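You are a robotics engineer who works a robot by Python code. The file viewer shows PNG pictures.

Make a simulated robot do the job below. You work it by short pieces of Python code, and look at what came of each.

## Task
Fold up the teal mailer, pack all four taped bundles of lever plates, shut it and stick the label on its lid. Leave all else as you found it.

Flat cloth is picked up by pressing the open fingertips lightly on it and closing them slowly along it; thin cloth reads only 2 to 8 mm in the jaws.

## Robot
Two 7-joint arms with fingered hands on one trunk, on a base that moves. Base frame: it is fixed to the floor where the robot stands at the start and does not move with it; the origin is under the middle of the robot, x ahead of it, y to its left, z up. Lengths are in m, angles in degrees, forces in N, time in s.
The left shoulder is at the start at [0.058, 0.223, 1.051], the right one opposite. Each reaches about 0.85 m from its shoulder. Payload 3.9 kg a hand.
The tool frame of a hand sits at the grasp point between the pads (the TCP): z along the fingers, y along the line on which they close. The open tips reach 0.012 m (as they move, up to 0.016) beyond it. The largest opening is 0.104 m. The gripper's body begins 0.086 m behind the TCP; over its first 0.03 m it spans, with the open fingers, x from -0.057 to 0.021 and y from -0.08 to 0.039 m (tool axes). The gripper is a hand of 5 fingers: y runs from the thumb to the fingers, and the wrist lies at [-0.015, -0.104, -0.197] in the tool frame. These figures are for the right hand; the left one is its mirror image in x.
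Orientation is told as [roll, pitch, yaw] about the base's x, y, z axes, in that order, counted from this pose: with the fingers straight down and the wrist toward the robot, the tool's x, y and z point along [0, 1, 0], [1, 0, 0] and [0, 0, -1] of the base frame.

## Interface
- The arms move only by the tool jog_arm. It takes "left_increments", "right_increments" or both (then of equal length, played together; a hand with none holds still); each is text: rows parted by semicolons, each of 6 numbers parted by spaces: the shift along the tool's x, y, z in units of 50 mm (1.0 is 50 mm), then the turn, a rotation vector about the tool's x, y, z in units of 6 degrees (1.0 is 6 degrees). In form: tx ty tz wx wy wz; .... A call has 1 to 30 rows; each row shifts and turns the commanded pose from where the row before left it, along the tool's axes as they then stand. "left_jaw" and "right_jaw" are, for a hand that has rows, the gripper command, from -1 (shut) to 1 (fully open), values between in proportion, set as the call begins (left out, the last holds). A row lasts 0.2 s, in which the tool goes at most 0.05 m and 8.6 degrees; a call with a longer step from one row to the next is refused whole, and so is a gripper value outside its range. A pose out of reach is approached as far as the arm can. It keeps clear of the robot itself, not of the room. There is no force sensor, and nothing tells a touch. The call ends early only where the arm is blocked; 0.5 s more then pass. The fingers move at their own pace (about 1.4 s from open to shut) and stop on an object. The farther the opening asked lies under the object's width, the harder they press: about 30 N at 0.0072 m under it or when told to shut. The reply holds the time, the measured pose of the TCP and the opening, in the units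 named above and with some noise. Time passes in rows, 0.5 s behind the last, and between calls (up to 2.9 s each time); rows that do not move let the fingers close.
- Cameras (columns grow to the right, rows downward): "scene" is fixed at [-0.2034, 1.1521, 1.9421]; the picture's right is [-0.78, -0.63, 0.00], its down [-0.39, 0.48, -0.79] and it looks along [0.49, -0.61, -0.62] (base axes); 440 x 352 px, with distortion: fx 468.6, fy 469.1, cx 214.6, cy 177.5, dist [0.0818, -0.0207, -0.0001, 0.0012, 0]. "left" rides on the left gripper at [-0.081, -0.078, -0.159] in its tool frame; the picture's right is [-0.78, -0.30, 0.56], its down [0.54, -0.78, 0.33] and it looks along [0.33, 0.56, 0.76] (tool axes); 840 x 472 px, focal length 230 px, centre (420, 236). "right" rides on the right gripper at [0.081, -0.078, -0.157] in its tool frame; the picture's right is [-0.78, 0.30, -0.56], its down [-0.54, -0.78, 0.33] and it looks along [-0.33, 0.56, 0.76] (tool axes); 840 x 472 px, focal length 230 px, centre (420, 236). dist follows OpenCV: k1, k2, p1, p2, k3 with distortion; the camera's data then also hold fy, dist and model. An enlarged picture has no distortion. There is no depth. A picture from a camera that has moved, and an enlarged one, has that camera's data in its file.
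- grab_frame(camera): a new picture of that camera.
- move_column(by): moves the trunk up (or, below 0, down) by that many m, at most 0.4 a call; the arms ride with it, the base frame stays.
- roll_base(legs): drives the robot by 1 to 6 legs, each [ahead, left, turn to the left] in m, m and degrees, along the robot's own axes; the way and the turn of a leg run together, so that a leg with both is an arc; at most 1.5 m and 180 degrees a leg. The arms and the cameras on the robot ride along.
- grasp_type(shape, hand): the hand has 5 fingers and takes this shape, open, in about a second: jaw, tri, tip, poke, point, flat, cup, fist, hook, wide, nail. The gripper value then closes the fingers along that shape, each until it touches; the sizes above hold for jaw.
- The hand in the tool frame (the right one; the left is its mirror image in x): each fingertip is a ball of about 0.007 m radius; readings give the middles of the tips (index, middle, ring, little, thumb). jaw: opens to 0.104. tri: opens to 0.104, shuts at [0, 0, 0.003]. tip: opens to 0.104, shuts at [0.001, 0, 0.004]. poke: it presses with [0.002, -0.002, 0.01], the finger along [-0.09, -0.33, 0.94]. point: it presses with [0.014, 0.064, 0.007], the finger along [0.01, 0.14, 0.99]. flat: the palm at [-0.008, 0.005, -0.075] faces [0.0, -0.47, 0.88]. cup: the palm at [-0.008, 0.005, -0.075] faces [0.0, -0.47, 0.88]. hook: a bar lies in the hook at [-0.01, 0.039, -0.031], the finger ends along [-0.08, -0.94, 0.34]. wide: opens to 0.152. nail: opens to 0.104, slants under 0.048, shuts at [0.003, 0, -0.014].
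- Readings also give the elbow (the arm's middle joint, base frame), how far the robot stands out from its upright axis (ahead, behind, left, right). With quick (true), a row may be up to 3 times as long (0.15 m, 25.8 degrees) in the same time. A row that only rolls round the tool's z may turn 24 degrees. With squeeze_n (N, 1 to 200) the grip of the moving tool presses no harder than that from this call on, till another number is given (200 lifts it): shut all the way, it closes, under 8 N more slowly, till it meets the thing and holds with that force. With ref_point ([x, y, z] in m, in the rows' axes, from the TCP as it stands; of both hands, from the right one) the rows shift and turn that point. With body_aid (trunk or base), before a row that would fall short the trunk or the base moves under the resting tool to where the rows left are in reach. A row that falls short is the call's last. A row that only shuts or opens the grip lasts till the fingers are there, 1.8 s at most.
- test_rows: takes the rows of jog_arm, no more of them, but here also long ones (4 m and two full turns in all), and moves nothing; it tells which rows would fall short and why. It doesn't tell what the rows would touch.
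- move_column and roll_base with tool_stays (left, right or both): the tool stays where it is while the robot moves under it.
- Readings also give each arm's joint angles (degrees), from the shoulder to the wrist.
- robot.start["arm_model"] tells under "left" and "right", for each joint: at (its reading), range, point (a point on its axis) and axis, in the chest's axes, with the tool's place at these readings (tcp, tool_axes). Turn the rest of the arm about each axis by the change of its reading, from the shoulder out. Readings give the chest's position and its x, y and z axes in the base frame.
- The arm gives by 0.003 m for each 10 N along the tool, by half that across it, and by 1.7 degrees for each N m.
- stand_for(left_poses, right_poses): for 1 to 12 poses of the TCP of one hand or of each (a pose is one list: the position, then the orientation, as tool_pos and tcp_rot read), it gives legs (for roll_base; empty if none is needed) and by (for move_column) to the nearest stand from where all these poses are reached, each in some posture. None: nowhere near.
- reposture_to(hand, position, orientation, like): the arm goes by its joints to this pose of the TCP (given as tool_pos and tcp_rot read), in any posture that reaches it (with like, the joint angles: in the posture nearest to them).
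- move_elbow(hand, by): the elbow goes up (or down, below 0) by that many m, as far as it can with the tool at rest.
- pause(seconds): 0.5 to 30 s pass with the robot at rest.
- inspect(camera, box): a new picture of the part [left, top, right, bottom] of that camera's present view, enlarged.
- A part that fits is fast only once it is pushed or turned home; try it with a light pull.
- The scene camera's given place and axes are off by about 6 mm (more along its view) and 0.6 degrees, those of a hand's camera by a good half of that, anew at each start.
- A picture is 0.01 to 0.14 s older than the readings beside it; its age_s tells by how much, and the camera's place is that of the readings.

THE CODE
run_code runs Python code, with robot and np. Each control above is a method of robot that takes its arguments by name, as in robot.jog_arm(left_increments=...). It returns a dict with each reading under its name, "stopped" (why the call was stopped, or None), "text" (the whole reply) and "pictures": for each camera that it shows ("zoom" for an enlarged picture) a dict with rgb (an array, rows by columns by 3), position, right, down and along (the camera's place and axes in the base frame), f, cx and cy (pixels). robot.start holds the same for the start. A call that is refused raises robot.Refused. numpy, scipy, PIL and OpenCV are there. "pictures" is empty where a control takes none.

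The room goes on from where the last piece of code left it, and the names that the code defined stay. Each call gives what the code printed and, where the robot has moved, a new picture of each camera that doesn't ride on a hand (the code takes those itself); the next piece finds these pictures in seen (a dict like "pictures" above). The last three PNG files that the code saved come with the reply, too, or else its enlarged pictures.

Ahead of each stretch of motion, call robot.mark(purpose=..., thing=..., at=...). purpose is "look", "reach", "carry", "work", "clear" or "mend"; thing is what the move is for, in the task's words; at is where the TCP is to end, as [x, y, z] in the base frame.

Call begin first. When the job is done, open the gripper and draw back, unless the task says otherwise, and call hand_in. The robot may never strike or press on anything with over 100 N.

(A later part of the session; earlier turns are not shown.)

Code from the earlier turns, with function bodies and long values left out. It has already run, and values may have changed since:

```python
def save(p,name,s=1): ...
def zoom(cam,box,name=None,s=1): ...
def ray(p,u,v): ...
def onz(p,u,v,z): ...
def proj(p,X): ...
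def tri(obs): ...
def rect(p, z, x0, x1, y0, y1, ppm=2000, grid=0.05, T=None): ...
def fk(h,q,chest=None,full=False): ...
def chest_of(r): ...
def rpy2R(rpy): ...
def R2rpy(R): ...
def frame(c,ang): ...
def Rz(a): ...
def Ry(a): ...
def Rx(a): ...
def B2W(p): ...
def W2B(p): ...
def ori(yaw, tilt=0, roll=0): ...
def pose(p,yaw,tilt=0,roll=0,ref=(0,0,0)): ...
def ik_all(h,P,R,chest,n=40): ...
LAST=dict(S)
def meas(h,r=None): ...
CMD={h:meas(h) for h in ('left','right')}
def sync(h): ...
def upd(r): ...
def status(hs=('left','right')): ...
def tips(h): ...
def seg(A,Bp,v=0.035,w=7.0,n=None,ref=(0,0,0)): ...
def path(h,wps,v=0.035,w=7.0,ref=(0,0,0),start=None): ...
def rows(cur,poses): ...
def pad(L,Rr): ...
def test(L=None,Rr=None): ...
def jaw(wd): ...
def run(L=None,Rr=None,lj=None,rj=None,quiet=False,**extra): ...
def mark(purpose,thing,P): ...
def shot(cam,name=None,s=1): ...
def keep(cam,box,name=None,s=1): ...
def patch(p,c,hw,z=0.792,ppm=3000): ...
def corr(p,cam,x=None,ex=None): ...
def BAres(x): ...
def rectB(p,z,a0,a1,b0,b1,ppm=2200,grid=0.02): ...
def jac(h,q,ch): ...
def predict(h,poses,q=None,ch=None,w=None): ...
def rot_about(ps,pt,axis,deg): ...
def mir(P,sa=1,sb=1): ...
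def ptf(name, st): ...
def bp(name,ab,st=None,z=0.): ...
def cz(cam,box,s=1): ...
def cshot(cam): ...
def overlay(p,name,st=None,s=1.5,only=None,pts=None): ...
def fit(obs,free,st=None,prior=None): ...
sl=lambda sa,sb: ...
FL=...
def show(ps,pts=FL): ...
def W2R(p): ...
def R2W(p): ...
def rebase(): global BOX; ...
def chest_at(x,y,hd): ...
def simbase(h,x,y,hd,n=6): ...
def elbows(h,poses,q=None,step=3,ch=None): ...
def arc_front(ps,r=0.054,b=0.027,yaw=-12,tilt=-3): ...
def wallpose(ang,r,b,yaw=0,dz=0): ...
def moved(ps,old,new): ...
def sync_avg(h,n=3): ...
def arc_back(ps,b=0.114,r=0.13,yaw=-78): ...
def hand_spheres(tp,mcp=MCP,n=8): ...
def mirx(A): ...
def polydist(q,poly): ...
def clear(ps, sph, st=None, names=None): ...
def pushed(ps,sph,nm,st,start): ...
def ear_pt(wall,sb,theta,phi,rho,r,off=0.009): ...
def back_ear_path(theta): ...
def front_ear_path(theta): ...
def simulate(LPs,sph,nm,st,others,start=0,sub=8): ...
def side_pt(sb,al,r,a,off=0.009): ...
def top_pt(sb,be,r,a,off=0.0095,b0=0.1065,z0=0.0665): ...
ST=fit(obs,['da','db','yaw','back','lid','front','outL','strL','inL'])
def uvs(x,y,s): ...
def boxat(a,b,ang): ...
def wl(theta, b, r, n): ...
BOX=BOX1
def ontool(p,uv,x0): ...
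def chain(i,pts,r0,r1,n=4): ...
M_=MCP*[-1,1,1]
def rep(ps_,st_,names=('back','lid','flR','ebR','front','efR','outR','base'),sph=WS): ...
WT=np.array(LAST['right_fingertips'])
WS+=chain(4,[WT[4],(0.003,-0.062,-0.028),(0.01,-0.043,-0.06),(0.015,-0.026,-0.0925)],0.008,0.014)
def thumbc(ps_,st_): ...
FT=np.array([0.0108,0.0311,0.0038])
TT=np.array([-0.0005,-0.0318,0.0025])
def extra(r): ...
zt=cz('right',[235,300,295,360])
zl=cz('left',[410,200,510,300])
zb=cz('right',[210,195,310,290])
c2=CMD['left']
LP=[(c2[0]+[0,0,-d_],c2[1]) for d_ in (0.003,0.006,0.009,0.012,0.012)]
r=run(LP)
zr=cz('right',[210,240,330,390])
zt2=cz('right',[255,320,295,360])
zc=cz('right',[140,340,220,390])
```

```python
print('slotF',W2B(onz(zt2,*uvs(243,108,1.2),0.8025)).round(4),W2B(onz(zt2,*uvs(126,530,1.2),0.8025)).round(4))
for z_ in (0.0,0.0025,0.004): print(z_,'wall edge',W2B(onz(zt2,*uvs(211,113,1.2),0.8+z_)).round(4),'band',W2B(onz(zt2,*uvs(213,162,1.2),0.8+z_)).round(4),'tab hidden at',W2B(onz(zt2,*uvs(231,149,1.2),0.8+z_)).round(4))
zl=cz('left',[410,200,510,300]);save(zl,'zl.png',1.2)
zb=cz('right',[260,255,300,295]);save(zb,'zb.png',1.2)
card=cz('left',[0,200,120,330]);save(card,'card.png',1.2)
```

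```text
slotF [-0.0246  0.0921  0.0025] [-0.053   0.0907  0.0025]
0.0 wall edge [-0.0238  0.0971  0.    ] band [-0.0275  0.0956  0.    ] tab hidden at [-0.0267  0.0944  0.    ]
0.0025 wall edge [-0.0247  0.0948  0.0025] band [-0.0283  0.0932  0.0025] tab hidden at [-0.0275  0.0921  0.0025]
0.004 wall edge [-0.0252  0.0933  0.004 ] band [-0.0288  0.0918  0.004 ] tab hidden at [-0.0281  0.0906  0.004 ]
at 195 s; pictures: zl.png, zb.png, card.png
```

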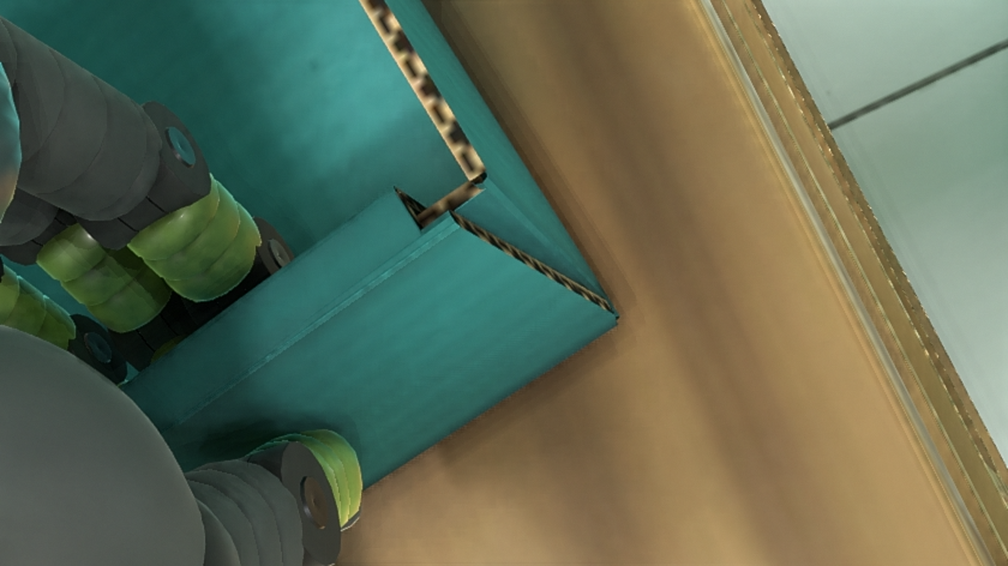

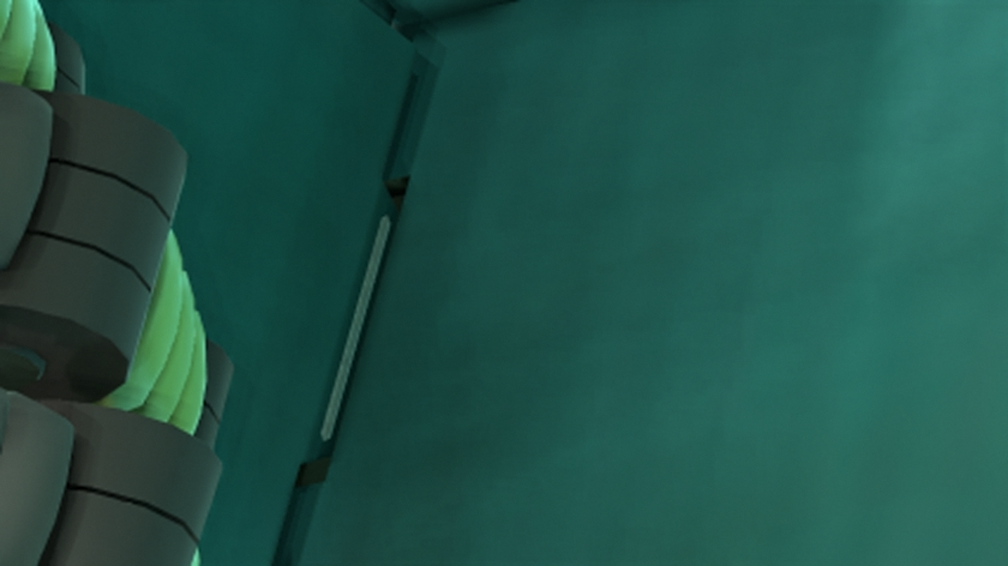

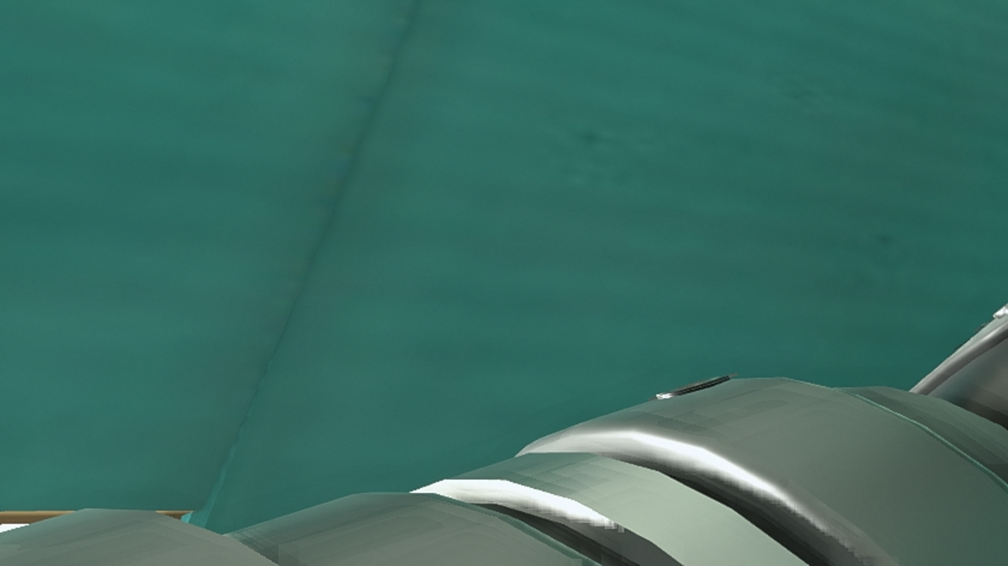

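```python
pr=cshot('right');pl=cshot('left');ps=cz('scene',[170,90,320,210])
z0=cz('right',[380,160,520,300]);save(z0,'z0.png',1.2)
z1=cz('left',[280,70,440,220]);save(z1,'z1.png',1.2)
zs=cz('scene',[205,130,275,186]); save(zs,'zs.png',2.3)
```

```text
at 195 s; pictures: z0.png, z1.png, zs.png
```

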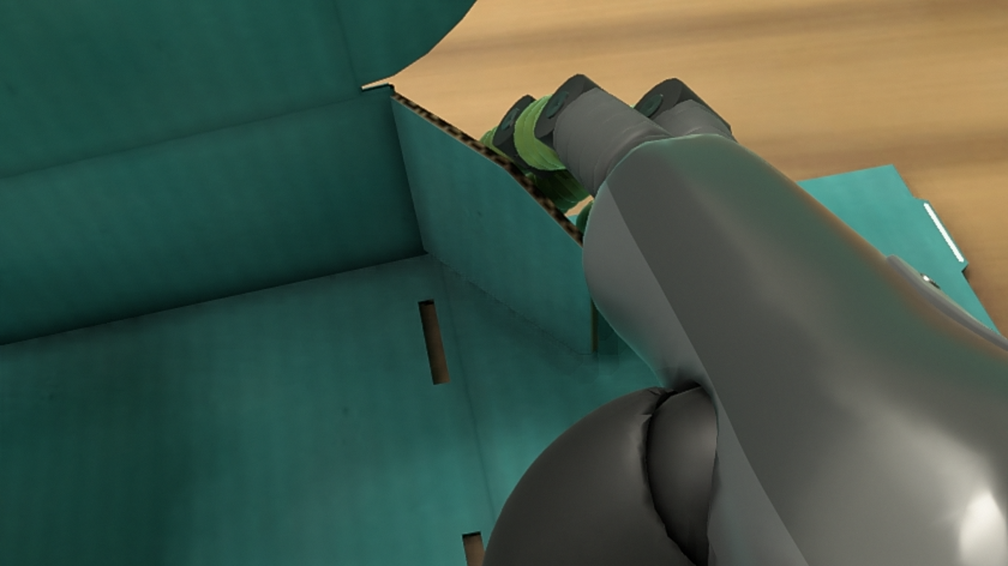

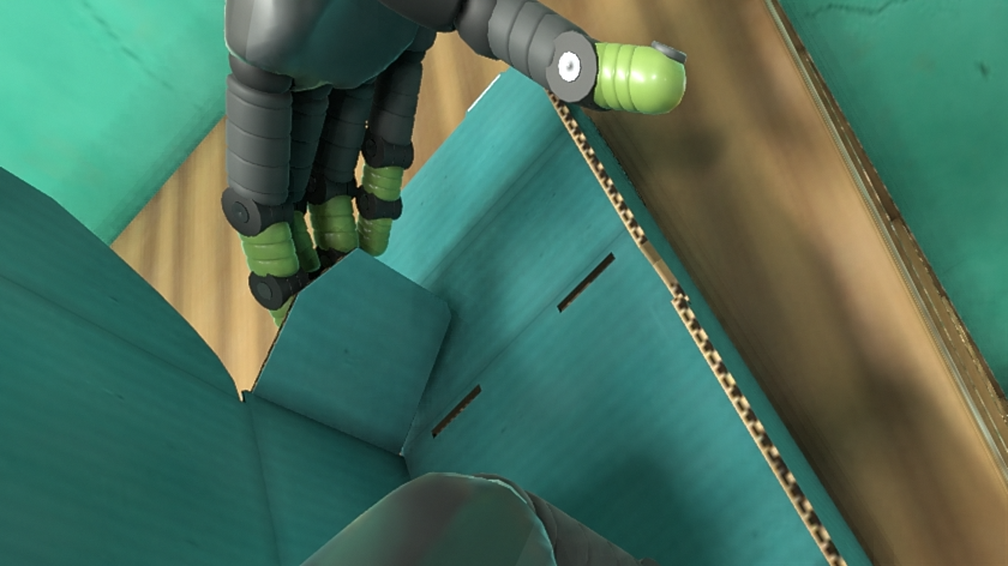

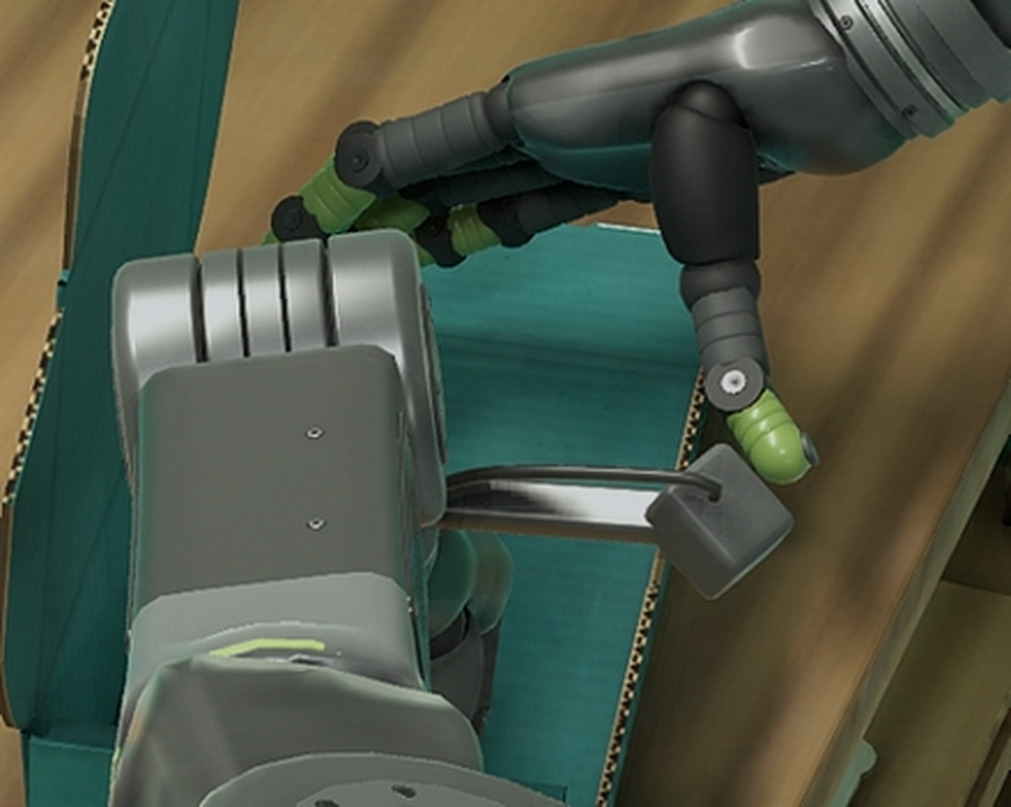

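```python
obs=[(z0,'base',(0.0368,-0.1018),uvs(434,342,1.2)),(z0,'base',(0.0695,-0.1055),uvs(427,253,1.2)),(z0,'back',(0.1325,-0.1055),uvs(392,95,1.2)),(z0,'inR',(0.064,-0.2445),uvs(891,165,1.2)),
(z1,'base',(0.0368,-0.1018),uvs(457,411,1.2)),(z1,'base',(-0.0368,-0.1018),uvs(586,283,1.2)),(z1,'base',(0.0695,-0.1055),uvs(403,456,1.2)),(z1,'ebR',(0.117,-0.1705),uvs(356,249,1.2)),(z1,'back',(0.1325,-0.1055),uvs(252,393,1.2)),(z1,'front',(-0.1355,0.011),uvs(680,297,1.2)),
(zl,'base',(-0.0695,0.1085),uvs(617,318,1.2)),(zl,'front',(-0.1355,0.1055),uvs(477,178,1.2)),(zt2,'base',(-0.0368,0.1018),uvs(165,320,1.2)),(zc,'front',(-0.1355,0.1055),uvs(292,510,1.2))]
st=fit(obs,['da','db','yaw','front','back','ebR'],dict(ST,strL=90,inL=90))
ST.update(st);rebase();ST['lid']=6
print(tips('right').round(4),tips('left').round(4))
c=CMD['right'];show(c,WT)
def shift(ps_,d): return (ps_[0]+Rz(BOX['ang'])@np.array(d,float),ps_[1])
RP=[shift(c,d) for d in ((-0.006,0.004,0.002),(-0.016,0.012,0.001),(-0.025,0.022,0),(-0.030,0.034,0),(-0.031,0.043,0))]
simulate(RP,WS,'ebR',ST,['front','efR','back','lid','flR','base'],start=45)
for p_ in RP: show(p_,WT)
```

```text
{'da': 0.0025, 'db': -0.0041, 'yaw': 2.8, 'front': 83.9, 'back': 86.4, 'ebR': 53.7} res mm [1.  1.3 1.1 1.6 0.2 0.7 0.6 1.  0.5 1.7 0.7 0.5 2.6 4.3]
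box in room [-0.0337  0.1115  0.    ] 9.5
[[ 0.054  -0.1278  0.0542]
 [ 0.0482 -0.137   0.0416]
 [ 0.0423 -0.1513  0.0332]
 [ 0.0248 -0.1736  0.0352]
 [-0.1002 -0.0627  0.0611]] [[-0.029   0.0969  0.0327]
 [-0.0141  0.095   0.0319]
 [ 0.0027  0.0956  0.0365]
 [ 0.0178  0.0918  0.0481]
 [-0.0236  0.1146  0.0363]]
[[0.054, -0.129, 0.052], [0.049, -0.139, 0.039], [0.042, -0.153, 0.03], [0.025, -0.177, 0.033], [-0.1, -0.064, 0.059]]
ebR 45 finger 1 side 1.0 gap -8.1 at [ 0.107 -0.147] | zmin 0.025 {'front': (1, 4)}
ebR 52 finger 2 side 1.0 gap -8.1 at [ 0.097 -0.163] | zmin 0.024 {'front': (9, 4)}
ebR 65 finger 2 side 1.0 gap -8.2 at [ 0.095 -0.165] | zmin 0.023 {}
ebR 65 finger 2 side 1.0 gap -1.5 at [ 0.106 -0.173] | zmin 0.023 {'efR': (9, 3)}
ebR 65 finger 2 side 1.0 gap 6.4 at [ 0.106 -0.171] | zmin 0.023 {'efR': (8, 3)}
[[0.048, -0.125, 0.054], [0.043, -0.135, 0.041], [0.036, -0.149, 0.032], [0.019, -0.173, 0.035], [-0.106, -0.06, 0.061]]
[[0.038, -0.117, 0.053], [0.033, -0.127, 0.04], [0.026, -0.141, 0.031], [0.009, -0.165, 0.034], [-0.116, -0.052, 0.06]]
[[0.029, -0.107, 0.052], [0.024, -0.117, 0.039], [0.017, -0.131, 0.03], [0.0, -0.155, 0.033], [-0.125, -0.042, 0.059]]
[[0.024, -0.095, 0.052], [0.019, -0.105, 0.039], [0.012, -0.119, 0.03], [-0.005, -0.143, 0.033], [-0.13, -0.03, 0.059]]
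[[0.023, -0.086, 0.052], [0.018, -0.096, 0.039], [0.011, -0.11, 0.03], [-0.006, -0.134, 0.033], [-0.131, -0.021, 0.059]]
at 195 s; pictures: none, as the robot has not moved
```

```python
BOXA=dict(BOX)
FR=FL*[-1,1,1];IDXr,MIDr,RNGr=FR[0],FR[1],FR[2]
SPR=hand_spheres(FR[:5],M_)
it=W2B(c[0]+c[1]@WT[0])
RPe=[shift(c,np.array(p_)-it) for p_ in ((0.047,-0.125,0.053),(0.037,-0.116,0.047),(0.033,-0.105,0.044),(0.033,-0.095,0.044))]
RPo=[shift(c,np.array(p_)-it) for p_ in ((0.030,-0.12,0.055),(0.022,-0.145,0.085))]
lA=(c2[0]+[0,0,-0.003],c2[1])
for (a_,b_,an) in [(-0.033,0.11,-27)]:
    BOXB=boxat(a_,b_,an);BOX=BOXB
    print('corners room',W2R(B2W([[-0.07,-0.1085,0],[-0.064,-0.2445,0],[0.064,-0.2445,0],[-0.07,0.11,0],[0.075,0.1535,0]])).round(3).tolist())
    wait=pose((-0.13,-0.17,0.12),25,8,0,MIDr)
    fe=[pose(ear_pt('front',-1,84,phi,0.043,0.04),yaw,10,0,MIDr) for phi,yaw in ((-25,25),(0,28),(25,36),(50,48),(75,60),(100,72),(118,78))]
    un=[pose((-0.08,-0.2,0.07),65,12,0,MIDr),pose((-0.10,-0.265,0.03),55,18,0,MIDr),pose((-0.075,-0.255,-0.02),50,22,0,MIDr),pose((-0.05,-0.222,-0.016),50,22,0,MIDr),pose((-0.045,-0.215,0.04),60,15,0,MIDr),pose((-0.03,-0.16,0.095),75,10,0,MIDr),pose((-0.02,-0.09,0.10),80,10,0,MIDr)]
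    FTr=FT*[-1,1,1];TTr=TT*[-1,1,1]
    sw=[pose((-0.015,-0.214,0.083),80,20,0,FTr),pose((-0.01,-0.135,0.088),87,37,0,FTr),pose((-0.024,-0.1195,0.048),90,42,0,TTr),pose((-0.024,-0.1195,0.042),90,0,0,TTr)]
    P=RPe+RPo+path('right',[wait]+fe+un+sw,start=RPo[-1],v=0.04,w=8)
    elbows('right',P,step=3)
    lB=moved(lA,BOXA,BOXB)
    P=seg(lA,lB)+path('left',[(lB[0]+[0,0,0.07],lB[1]),pose((-0.011,-0.08,0.11),-90,15),pose((-0.011,-0.08,0.03),-90,15),pose((-0.011,-0.05,0.026),-90,15)],start=lB)
    elbows('left',P,step=3)
BOX=BOXA
```

```text
corners room [[-0.145, 0.045, 0.0], [-0.201, -0.079, 0.0], [-0.087, -0.137, 0.0], [-0.045, 0.24, 0.0], [0.104, 0.213, 0.0]]
r 0 [ 47.  40. -25.  99.  64. -63.  50.] elbow uvz 0.19 -0.49 0.86 wrist 0.46 -0.41 0.98
r 3 [ 44.  40. -26. 105.  59. -62.  55.] elbow uvz 0.18 -0.48 0.85 wrist 0.44 -0.39 0.97
r 6 [ 45.  50. -22. 112.  66. -68.  53.] elbow uvz 0.15 -0.52 0.89 wrist 0.4 -0.42 1.02
r 9 [ 39.  63. -20. 139.  58. -77.  61.] elbow uvz 0.09 -0.56 0.93 wrist 0.29 -0.36 1.05
r 12 [ 44.  67. -24. 164.  53. -97.  67.] elbow uvz 0.09 -0.56 0.95 wrist 0.18 -0.3 1.07
r 15 [ 28.  61. -40. 155.  19. -86.  62.] elbow uvz 0.07 -0.54 0.9 wrist 0.21 -0.28 0.98
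r 18 [ 27.  81. -33. 141.  44. -49.  42.] elbow uvz 0.03 -0.58 1.0 wrist 0.26 -0.38 0.98
r 21 [ 36.  78. -36. 125.  79. -42.  -3.] elbow uvz 0.05 -0.58 0.99 wrist 0.32 -0.44 0.98
r 24 [ 46.  66. -37. 109.  97. -57. -34.] elbow uvz 0.1 -0.56 0.95 wrist 0.38 -0.46 0.98
r 27 [ 30. 106. -42. 126. 133. -23. -54.] elbow uvz -0.01 -0.57 1.13 wrist 0.25 -0.5 1.0
r 30 [  77.  106. -107.  125.  165.   -9. -100.] elbow uvz -0.07 -0.56 1.07 wrist 0.17 -0.51 0.9
r 33 [ 113.   97. -142.  122.  177.    0. -111.] elbow uvz -0.02 -0.57 1.03 wrist 0.22 -0.49 0.87
r 36 [ 42.  94. -49. 118. 121. -30. -46.] elbow uvz 0.0 -0.58 1.07 wrist 0.29 -0.52 0.98
r 39 [ 54.  73. -39. 108. 106. -60. -36.] elbow uvz 0.09 -0.57 0.99 wrist 0.37 -0.49 1.04
r 42 [ 48.  73. -33.  99. 121. -60. -54.] elbow uvz 0.08 -0.57 0.98 wrist 0.38 -0.55 1.03
r 45 [ 46.  59. -30.  92. 129. -58. -67.] elbow uvz 0.12 -0.55 0.92 wrist 0.42 -0.52 0.97
r 48 [ 54.  51. -38.  92. 121. -56. -61.] elbow uvz 0.17 -0.53 0.91 wrist 0.46 -0.47 0.97
r 51 [ 69.  49. -52.  93. 103. -64. -42.] elbow uvz 0.21 -0.52 0.95 wrist 0.49 -0.42 1.02
r 53 [ 77.  44. -59.  91.  94. -73. -33.] elbow uvz 0.24 -0.51 0.97 wrist 0.51 -0.37 1.04
l 0 [ 107.   23. -104.   80.  113.  -54.  -30.] elbow uvz 0.45 0.24 1.09 wrist 0.59 -0.02 1.04
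l 3 [102.  16. -97.  61. 121. -69. -60.] elbow uvz 0.45 0.2 1.06 wrist 0.65 -0.03 1.04
l 6 [103.   8. -94.  42. 125. -83. -78.] elbow uvz 0.45 0.15 1.07 wrist 0.68 -0.04 1.08
l 9 [104.   4. -90.  40. 129. -82. -74.] elbow uvz 0.45 0.13 1.08 wrist 0.67 -0.07 1.1
l 12 [101.  -3. -86.  38. 133. -75. -71.] elbow uvz 0.44 0.1 1.06 wrist 0.65 -0.13 1.08
l 15 [ 95.  -6. -86.  36. 133. -70. -75.] elbow uvz 0.44 0.08 1.03 wrist 0.64 -0.15 1.02
l 17 [ 92.  -3. -86.  36. 133. -71. -79.] elbow uvz 0.44 0.1 1.01 wrist 0.65 -0.12 0.99
at 195 s; pictures: none, as the robot has not moved
```

```python
for (a_,b_,an) in [(-0.025,0.155,-6)]:
    BOXB=boxat(a_,b_,an);BOX=BOXB
    print('corners room',W2R(B2W([[-0.07,-0.1085,0],[-0.064,-0.2445,0],[0.064,-0.2445,0],[-0.07,0.11,0],[0.075,0.1535,0]])).round(3).tolist())
    wait=pose((-0.075,-0.175,0.12),50,5,0,MIDr)
    fe=[pose(ear_pt('front',-1,84,phi,0.045,0.04),yaw,6,0,RNGr*(1-wm)+MIDr*wm) for phi,wm,yaw in ((-22,0.3,52),(0,0.3,54),(25,0.5,58),(50,0.8,64),(75,1,72),(100,1,80),(118,1,85))]
    un=[pose((-0.06,-0.17,0.04),70,8,0,MIDr),pose((-0.085,-0.235,0.02),52,12,0,MIDr),pose((-0.035,-0.215,0.012),52,14,0,MIDr),pose((-0.03,-0.205,0.05),58,12,0,MIDr),pose((-0.02,-0.16,0.095),68,8,0,MIDr),pose((-0.015,-0.09,0.10),76,8,0,MIDr)]
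    sw=[pose((-0.015,-0.214,0.083),72,20,0,FTr),pose((-0.01,-0.135,0.088),84,37,0,FTr),pose((-0.024,-0.1195,0.048),90,42,0,TTr),pose((-0.024,-0.1195,0.042),90,0,0,TTr)]
    P=RPe+RPo+path('right',[wait]+fe+un+sw,start=RPo[-1],v=0.04,w=8)
    elbows('right',P,step=3)
    lB=moved(lA,BOXA,BOXB)
    P=seg(lA,lB)+path('left',[(lB[0]+[0,0,0.07],lB[1]),pose((-0.011,-0.08,0.11),-90,15),pose((-0.011,-0.08,0.03),-90,15),pose((-0.011,-0.05,0.026),-90,15)],start=lB)
    elbows('left',P,step=3)
    SE=dict(ST,ebR=70)
    simulate(fe,SPR,'efR',SE,['front','back','ebR','lid','flR','base','outR'],start=0)
BOX=BOXA
```

```text
corners room [[-0.106, 0.054, 0.0], [-0.114, -0.081, 0.0], [0.013, -0.095, 0.0], [-0.083, 0.272, 0.0], [0.066, 0.3, 0.0]]
r 0 [ 47.  40. -25.  99.  64. -63.  50.] elbow uvz 0.19 -0.49 0.86 wrist 0.46 -0.41 0.98
r 3 [ 44.  40. -26. 105.  59. -62.  55.] elbow uvz 0.18 -0.48 0.85 wrist 0.44 -0.39 0.97
r 6 [ 47.  48. -22. 103.  72. -66.  42.] elbow uvz 0.16 -0.51 0.89 wrist 0.43 -0.45 1.02
r 9 [ 47.  54. -20. 104.  82. -70.  19.] elbow uvz 0.14 -0.53 0.91 wrist 0.41 -0.47 1.04
r 12 [ 46.  59. -18. 107.  89. -74.  -2.] elbow uvz 0.12 -0.55 0.93 wrist 0.39 -0.48 1.06
r 15 [ 43.  66. -15. 112.  94. -77. -22.] elbow uvz 0.09 -0.56 0.95 wrist 0.36 -0.49 1.08
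r 18 [ 26.  66. -15. 120.  86. -63. -23.] elbow uvz 0.06 -0.56 0.92 wrist 0.34 -0.45 0.99
r 21 [ 47.  53. -24.  97.  92. -79. -44.] elbow uvz 0.15 -0.53 0.9 wrist 0.43 -0.49 1.0
r 24 [ 64.  38. -33.  73.  94. -94. -66.] elbow uvz 0.24 -0.48 0.91 wrist 0.53 -0.48 1.0
r 27 [ 47.  54. -23.  88.  99. -83. -57.] elbow uvz 0.14 -0.53 0.91 wrist 0.43 -0.54 0.99
r 30 [ 15.  69.  -6. 101. 106. -60. -52.] elbow uvz 0.03 -0.56 0.93 wrist 0.34 -0.56 0.95
r 33 [ 36.  59. -18.  91. 100. -68. -52.] elbow uvz 0.1 -0.54 0.91 wrist 0.4 -0.56 0.96
r 36 [ 60.  50. -28.  83.  97. -87. -51.] elbow uvz 0.19 -0.53 0.93 wrist 0.47 -0.53 1.04
r 39 [ 64.  43. -28.  76.  99. -88. -57.] elbow uvz 0.22 -0.5 0.92 wrist 0.5 -0.51 1.04
r 42 [ 62.  37. -23.  64. 110. -90. -70.] elbow uvz 0.24 -0.48 0.91 wrist 0.53 -0.53 0.99
r 45 [ 62.  26. -24.  58. 115. -92. -76.] elbow uvz 0.27 -0.43 0.89 wrist 0.57 -0.47 0.95
r 48 [ 68.  28. -34.  66. 102. -91. -67.] elbow uvz 0.29 -0.44 0.92 wrist 0.57 -0.42 1.0
r 51 [ 75.  26. -45.  70.  89. -93. -58.] elbow uvz 0.31 -0.43 0.94 wrist 0.58 -0.35 1.04
l 0 [ 107.   25. -104.   83.  113.  -53.  -29.] elbow uvz 0.44 0.26 1.09 wrist 0.59 -0.01 1.04
l 3 [107.  27. -99.  74. 120. -65. -48.] elbow uvz 0.44 0.26 1.09 wrist 0.63 0.02 1.08
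l 6 [108.  21. -95.  70. 124. -63. -46.] elbow uvz 0.45 0.23 1.1 wrist 0.63 -0.01 1.1
l 9 [103.  12. -91.  62. 126. -55. -47.] elbow uvz 0.45 0.18 1.07 wrist 0.62 -0.07 1.08
l 12 [ 96.   9. -90.  59. 126. -49. -52.] elbow uvz 0.45 0.16 1.03 wrist 0.62 -0.09 1.02
l 14 [ 93.  13. -90.  62. 125. -47. -55.] elbow uvz 0.45 0.19 1.02 wrist 0.62 -0.06 0.99
efR 0 finger 2 side -1.0 gap 13.0 at [-0.11 -0.15] | zmin 0.028 {}
efR 4 finger 2 side -1.0 gap 0.1 at [-0.11  -0.156] | zmin 0.029 {}
efR 27 finger 2 side -1.0 gap -0.1 at [-0.111 -0.161] | zmin 0.032 {}
efR 51 finger 1 side -1.0 gap 0.4 at [-0.109 -0.146] | zmin 0.035 {}
efR 75 finger 1 side -1.0 gap 0.2 at [-0.109 -0.151] | zmin 0.038 {}
efR 100 finger 1 side -1.0 gap 0.3 at [-0.109 -0.151] | zmin 0.038 {'ebR': (11, 3)}
efR 125 finger 0 side -1.0 gap -0.3 at [-0.115 -0.126] | zmin 0.038 {'ebR': (-5, 3)}
at 195 s; pictures: none, as the robot has not moved
```

```python
RP=RPe+[RPe[-1]]+RPo
LP=[(c2[0]+[0,0,-0.007],c2[1]),lA]
if test(LP,RP):
    mark('work','right back ear of the mailer',RPe[-1][0])
    r=run(LP,RP);extra(r)
pr=cshot('right');pl=cshot('left');ps=cz('scene',[170,90,320,210])
ST['ebR']=70
overlay(ps,'s.png',ST,2.3); overlay(pr,'r.png',ST,1.5); overlay(pl,'l.png',ST,1.5)
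```

```text
TEST: every row is in reach
left box [-0.0237  0.1124  0.0384] err mm [-2.   3.8  4.8] deg [-0.2  0.1 -0.3] w 0.0118 jaw q [110.5, 24.9, -107.4, 88.0, 109.8, -48.7, -17.8] elbow u,v,z 0.44 0.26 1.1056
right box [-0.054  -0.1027  0.0771] err mm [-2.2  2.7  0.9] deg [-0.2 -0.   0.2] w 0.1517 wide q [46.8, 45.5, -21.4, 103.7, 68.2, -66.4, 51.3] elbow u,v,z 0.17 -0.5 0.8787
stopped None t 196.8 base [0.0384, -0.0136, 8.1] chest [0.0596, -0.0112, 1.0583]
EXTRA: []
at 197 s; pictures: scene, s.png, r.png, l.png
```

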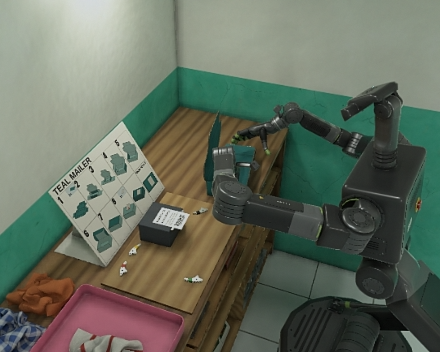

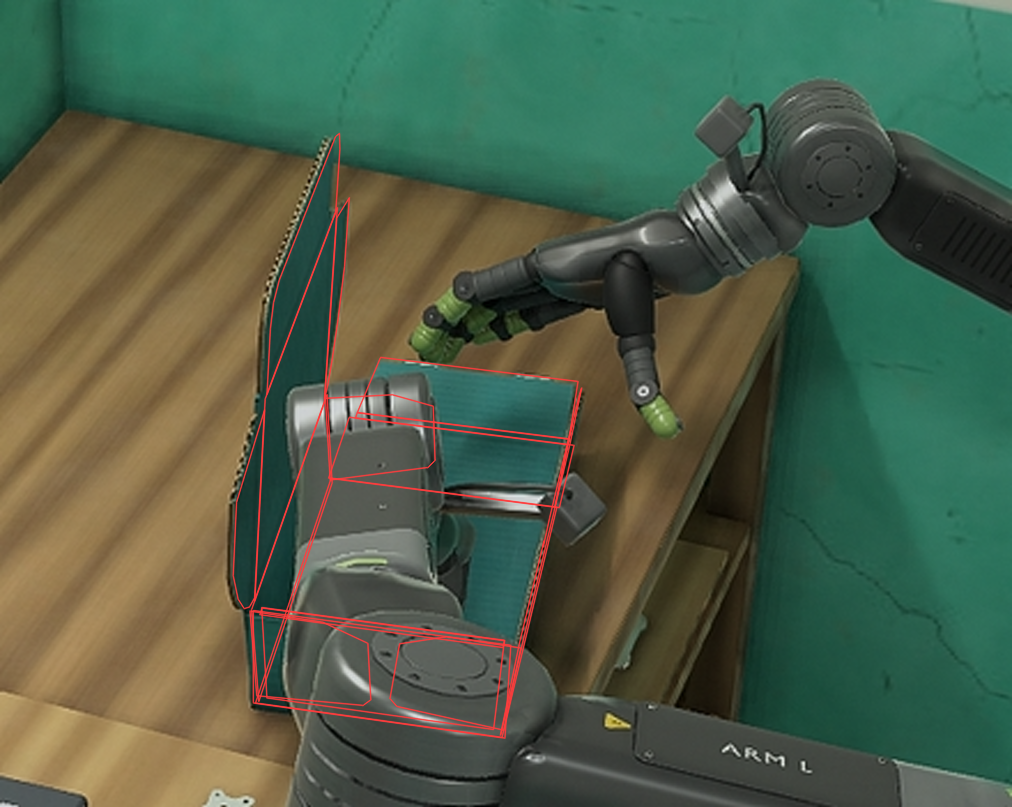

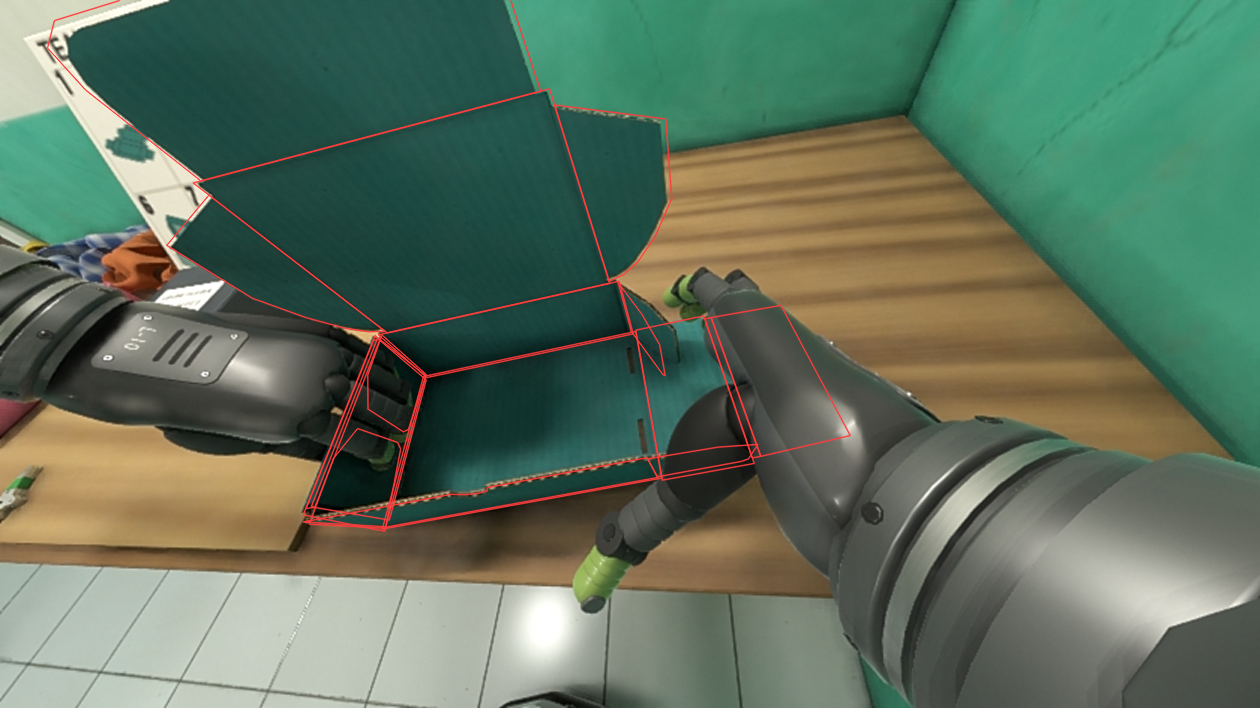

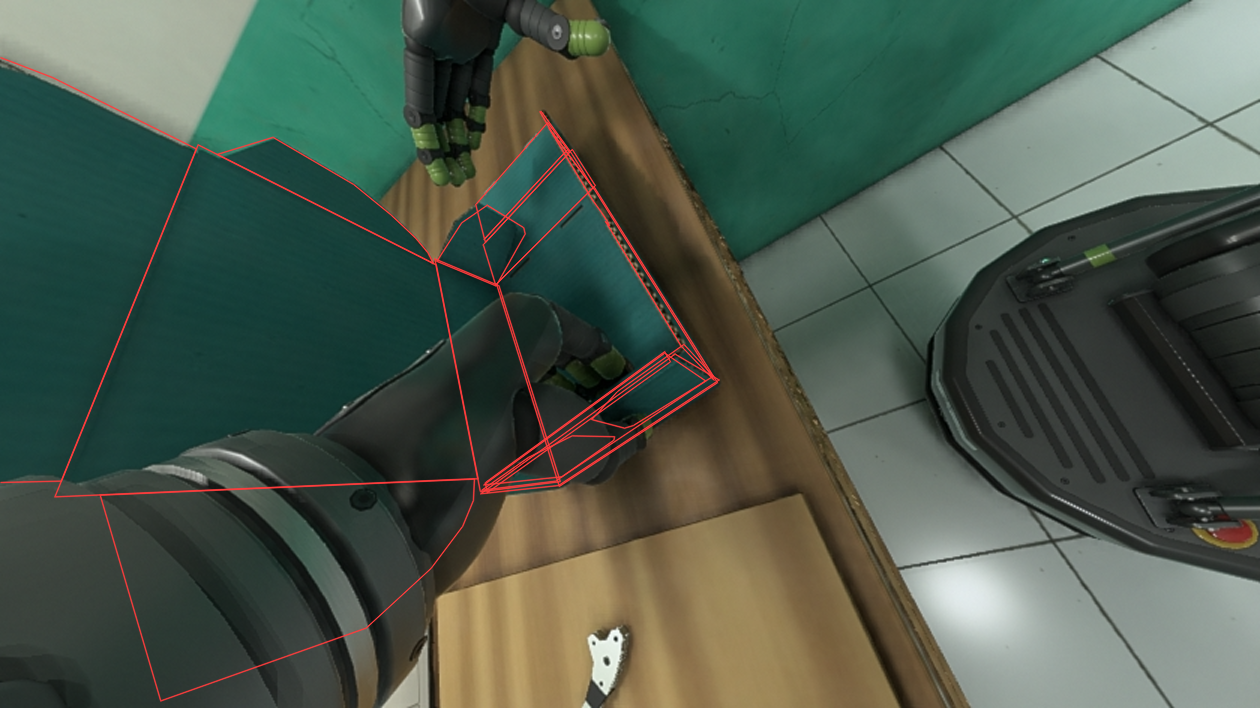

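```python
r=robot.grasp_type(shape='flat',hand='right');upd(r)
BOXB=boxat(-0.025,0.153,-6)
lU=(lA[0]+[0,0,0.003],lA[1])
lB=moved(lU,BOXA,BOXB)
LP=[lU]+seg(lU,lB,n=5)+[(lB[0]+[0,0,-0.005],lB[1])]
BOX=BOXB
wait=pose((-0.075,-0.175,0.115),45,5,0,MIDr)
pre=pose(ear_pt('front',-1,84,-28,0.047,0.072),52,6,0,RNGr*0.7+MIDr*0.3)
RP=path('right',[wait,pre],v=0.035,w=8,ref=MIDr)
elbows('right',RP,step=2)
if test(LP,RP):
    mark('carry','teal mailer',LP[-1][0])
    r=run(LP,RP,rj=1);extra(r)
pr=cshot('right');pl=cshot('left');ps=cz('scene',[170,100,320,220])
ST['ebR']=58
overlay(ps,'s.png',ST,2.3); overlay(pr,'r.png',ST,1.5); overlay(pl,'l.png',ST,1.5)
print(LAST['right_fingertips'])
```

```text
r 0 [ 45.  48. -21. 105.  72. -66.  43.] elbow uvz 0.16 -0.52 0.88 wrist 0.42 -0.44 1.01
r 2 [ 43.  54. -19. 108.  78. -67.  28.] elbow uvz 0.13 -0.53 0.9 wrist 0.4 -0.46 1.02
r 4 [ 41.  60. -17. 111.  84. -68.  13.] elbow uvz 0.11 -0.55 0.92 wrist 0.38 -0.47 1.04
r 6 [ 40.  64. -15. 114.  88. -71.  -2.] elbow uvz 0.09 -0.56 0.94 wrist 0.36 -0.47 1.05
r 8 [ 39.  68. -13. 116.  91. -73. -15.] elbow uvz 0.08 -0.57 0.95 wrist 0.34 -0.48 1.07
r 10 [ 27.  69. -12. 123.  90. -65. -20.] elbow uvz 0.06 -0.56 0.94 wrist 0.33 -0.45 1.02
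TEST: every row is in reach
left box [-0.0227  0.1116  0.0369] err mm [-1.   3.1  5.3] deg [-0.3  0.1  0.2] w 0.0113 jaw q [104.2, 27.6, -99.4, 75.7, 118.2, -62.2, -48.1] elbow u,v,z 0.44 0.27 1.0769
right box [-0.1899 -0.2046  0.0356] err mm [-3.2 -0.7 -0.3] deg [-0.2 -0.6  0.2] w 0.096 flat q [25.8, 69.3, -11.3, 123.9, 89.9, -64.7, -20.1] elbow u,v,z 0.06 -0.56 0.9417
stopped None t 200.5 base [0.0384, -0.0137, 8.1] chest [0.0592, -0.0116, 1.0583]
EXTRA: []
[[0.012, 0.0961, -0.0254], [-0.0114, 0.106, -0.0195], [-0.0327, 0.0972, -0.0239], [-0.0548, 0.0758, -0.037], [0.0405, 0.0575, -0.0472]]
at 200 s; pictures: scene, s.png, r.png, l.png
```

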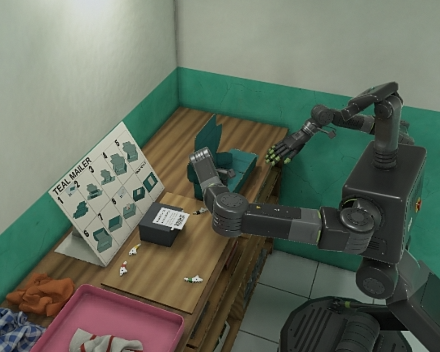

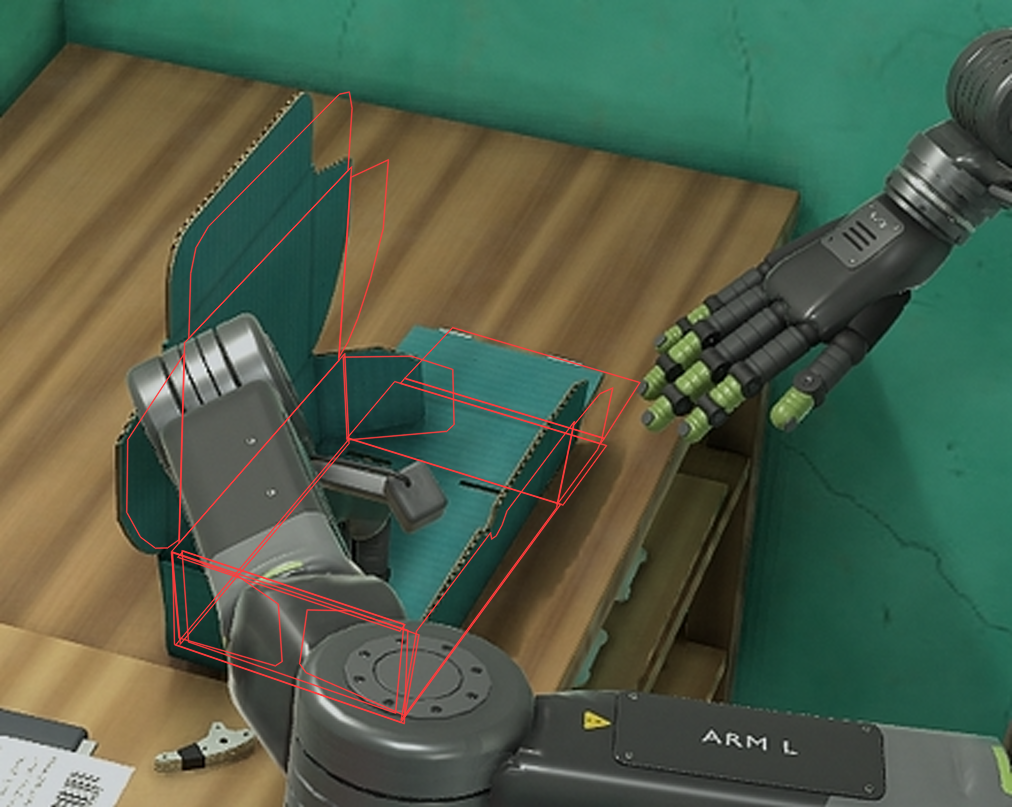

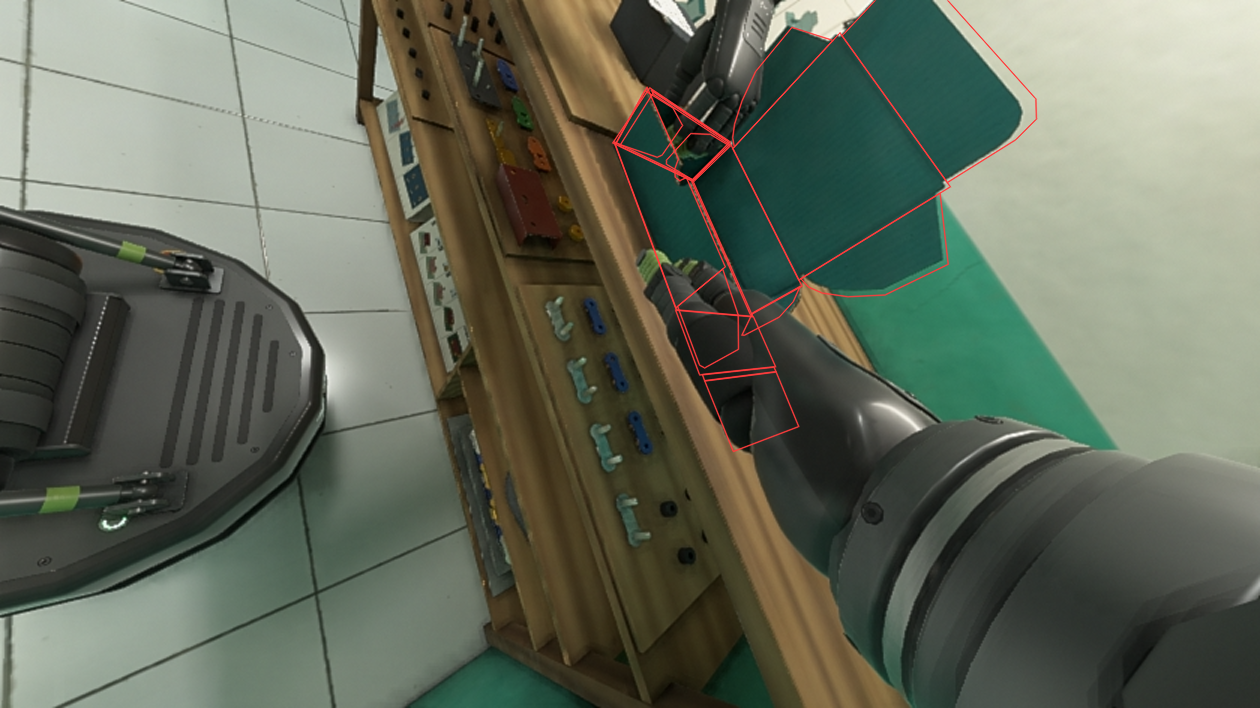

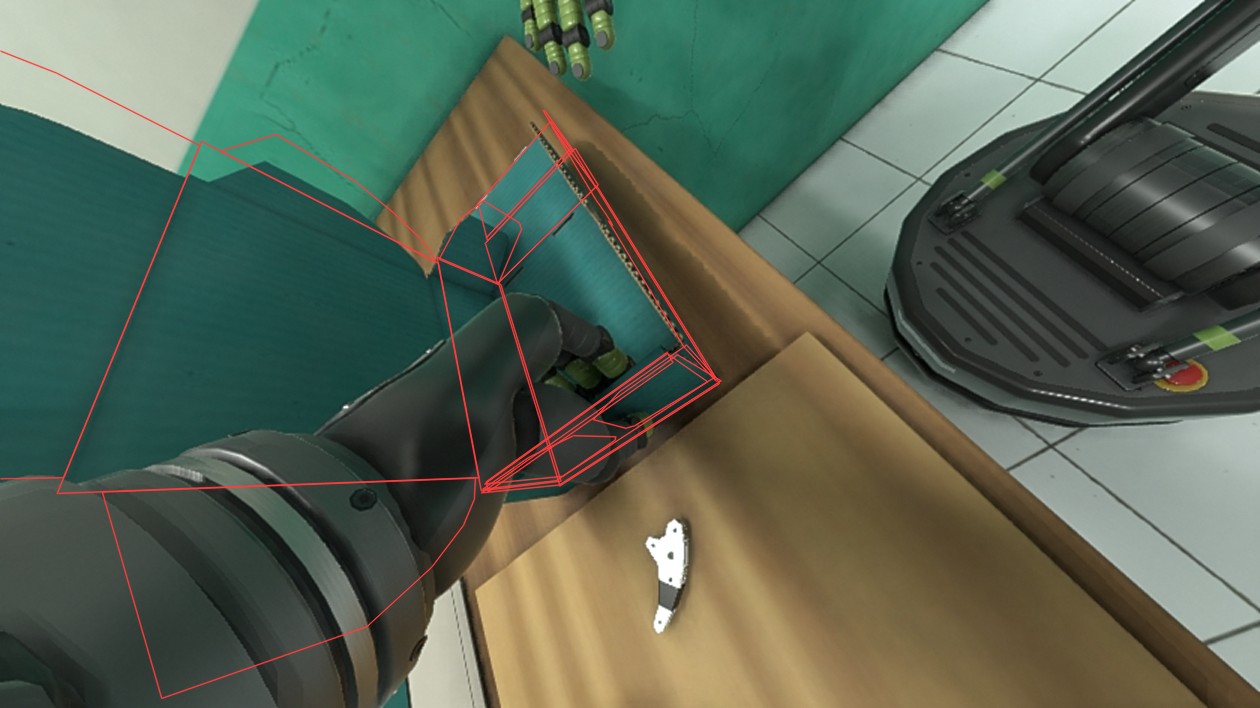

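```python
obs=[(ps,'inR',(0.064,-0.2445),uvs(415,326,2.3)),(ps,'inR',(-0.064,-0.2445),uvs(603,375,2.3)),(ps,'efR',(-0.117,-0.1705),uvs(584,382,2.3)),(ps,'ebR',(0.117,-0.1705),uvs(421,364,2.3)),(ps,'back',(0.1325,-0.1055),uvs(315,356,2.3)),(ps,'base',(0.0695,-0.1055),uvs(324,440,2.3)),(ps,'flR',(0.243,-0.1535),uvs(351,157,2.3)),(ps,'base',(0.0695,0.1085),uvs(168,654,2.3)),(ps,'base',(-0.0368,-0.1018),uvs(483,487,2.3)),
(pl,'efR',(-0.117,-0.1705),uvs(531,123,1.5)),(pl,'flR',(0.243,-0.1535),uvs(265,161,1.5)),(pl,'base',(-0.0368,-0.1018),uvs(563,226,1.5)),(pl,'front',(-0.1355,0.1055),uvs(680,343,1.5)),(pl,'base',(-0.0695,0.1085),uvs(715,379,1.5)),(pl,'back',(0.1325,-0.1055),uvs(432,270,1.5)),
(pr,'flR',(0.243,-0.1535),uvs(940,194,1.5)),(pr,'base',(-0.0695,0.1085),uvs(615,143,1.5))]
obs=[o for o in obs if not(o[0] is pr and o[1]=='flR')]
st=fit(obs,['da','db','yaw','front','back','lid','ebR'])
ST.update(st);rebase()
overlay(ps,'s.png',ST,2.3); overlay(pl,'l.png',ST,1.5)
fe=[pose(ear_pt('front',-1,ST['front'],phi,0.046,0.038),yaw,6,0,RNGr*(1-wm)+MIDr*wm) for phi,wm,yaw in ((-20,0.3,52),(0,0.3,54),(25,0.5,58),(50,0.8,63),(75,1,70),(98,1,78),(113,1,85),(120,1,88))]
simulate(fe,SPR,'efR',ST,['front','back','ebR','lid','flR','base','outR'],start=0)
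be=[pose(ear_pt('back',-1,ST['back'],phi,0.046,0.038),yaw,6,0,IDXr*(1-wm)+MIDr*wm) for phi,wm,yaw in ((40,0.5,78),(65,0.7,74),(85,1,72),(102,1,70),(114,1,70),(122,1,70))]
simulate(be,SPR,'ebR',dict(ST,efR=68),['front','back','efR','lid','flR','base','outR'],start=55)
```

```text
{'da': 0.0075, 'db': 0.0031, 'yaw': 3.6, 'front': 83.0, 'back': 86.2, 'lid': 4.9, 'ebR': 56.2} res mm [1.5 2.7 2.4 1.8 1.3 2.2 0.6 1.4 0.8 1.4 1.9 0.3 0.6 2.  3.5 0.7]
box in room [-0.0173  0.1553  0.    ] -2.4
efR 0 finger 2 side -1.0 gap 12.0 at [-0.108 -0.151] | zmin 0.025 {}
efR 4 finger 2 side -1.0 gap 0.3 at [-0.108 -0.157] | zmin 0.027 {}
efR 27 finger 2 side -1.0 gap -0.0 at [-0.109 -0.162] | zmin 0.031 {}
efR 51 finger 1 side -1.0 gap 0.3 at [-0.107 -0.147] | zmin 0.034 {}
efR 75 finger 1 side -1.0 gap 0.3 at [-0.107 -0.151] | zmin 0.036 {}
efR 98 finger 1 side -1.0 gap 0.2 at [-0.107 -0.151] | zmin 0.037 {'ebR': (5, 3)}
efR 115 finger 0 side -1.0 gap -0.0 at [-0.113 -0.127] | zmin 0.037 {'ebR': (2, 3)}
efR 126 finger 0 side -1.0 gap -0.1 at [-0.113 -0.127] | zmin 0.037 {'ebR': (4, 3)}
ebR 55 finger 0 side -1.0 gap 7.3 at [ 0.108 -0.159] | zmin 0.031 {}
ebR 69 finger 0 side -1.0 gap -0.1 at [ 0.108 -0.167] | zmin 0.033 {}
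ebR 85 finger 1 side -1.0 gap 0.3 at [ 0.107 -0.151] | zmin 0.034 {'efR': (6, 0)}
ebR 102 finger 1 side -1.0 gap 0.2 at [ 0.107 -0.151] | zmin 0.034 {'efR': (1, 0)}
ebR 114 finger 1 side -1.0 gap 0.2 at [ 0.107 -0.151] | zmin 0.034 {'efR': (-3, 4)}
ebR 122 finger 1 side -1.0 gap 0.2 at [ 0.107 -0.151] | zmin 0.034 {'efR': (-8, 4)}
at 200 s; pictures: s.png, l.png
```

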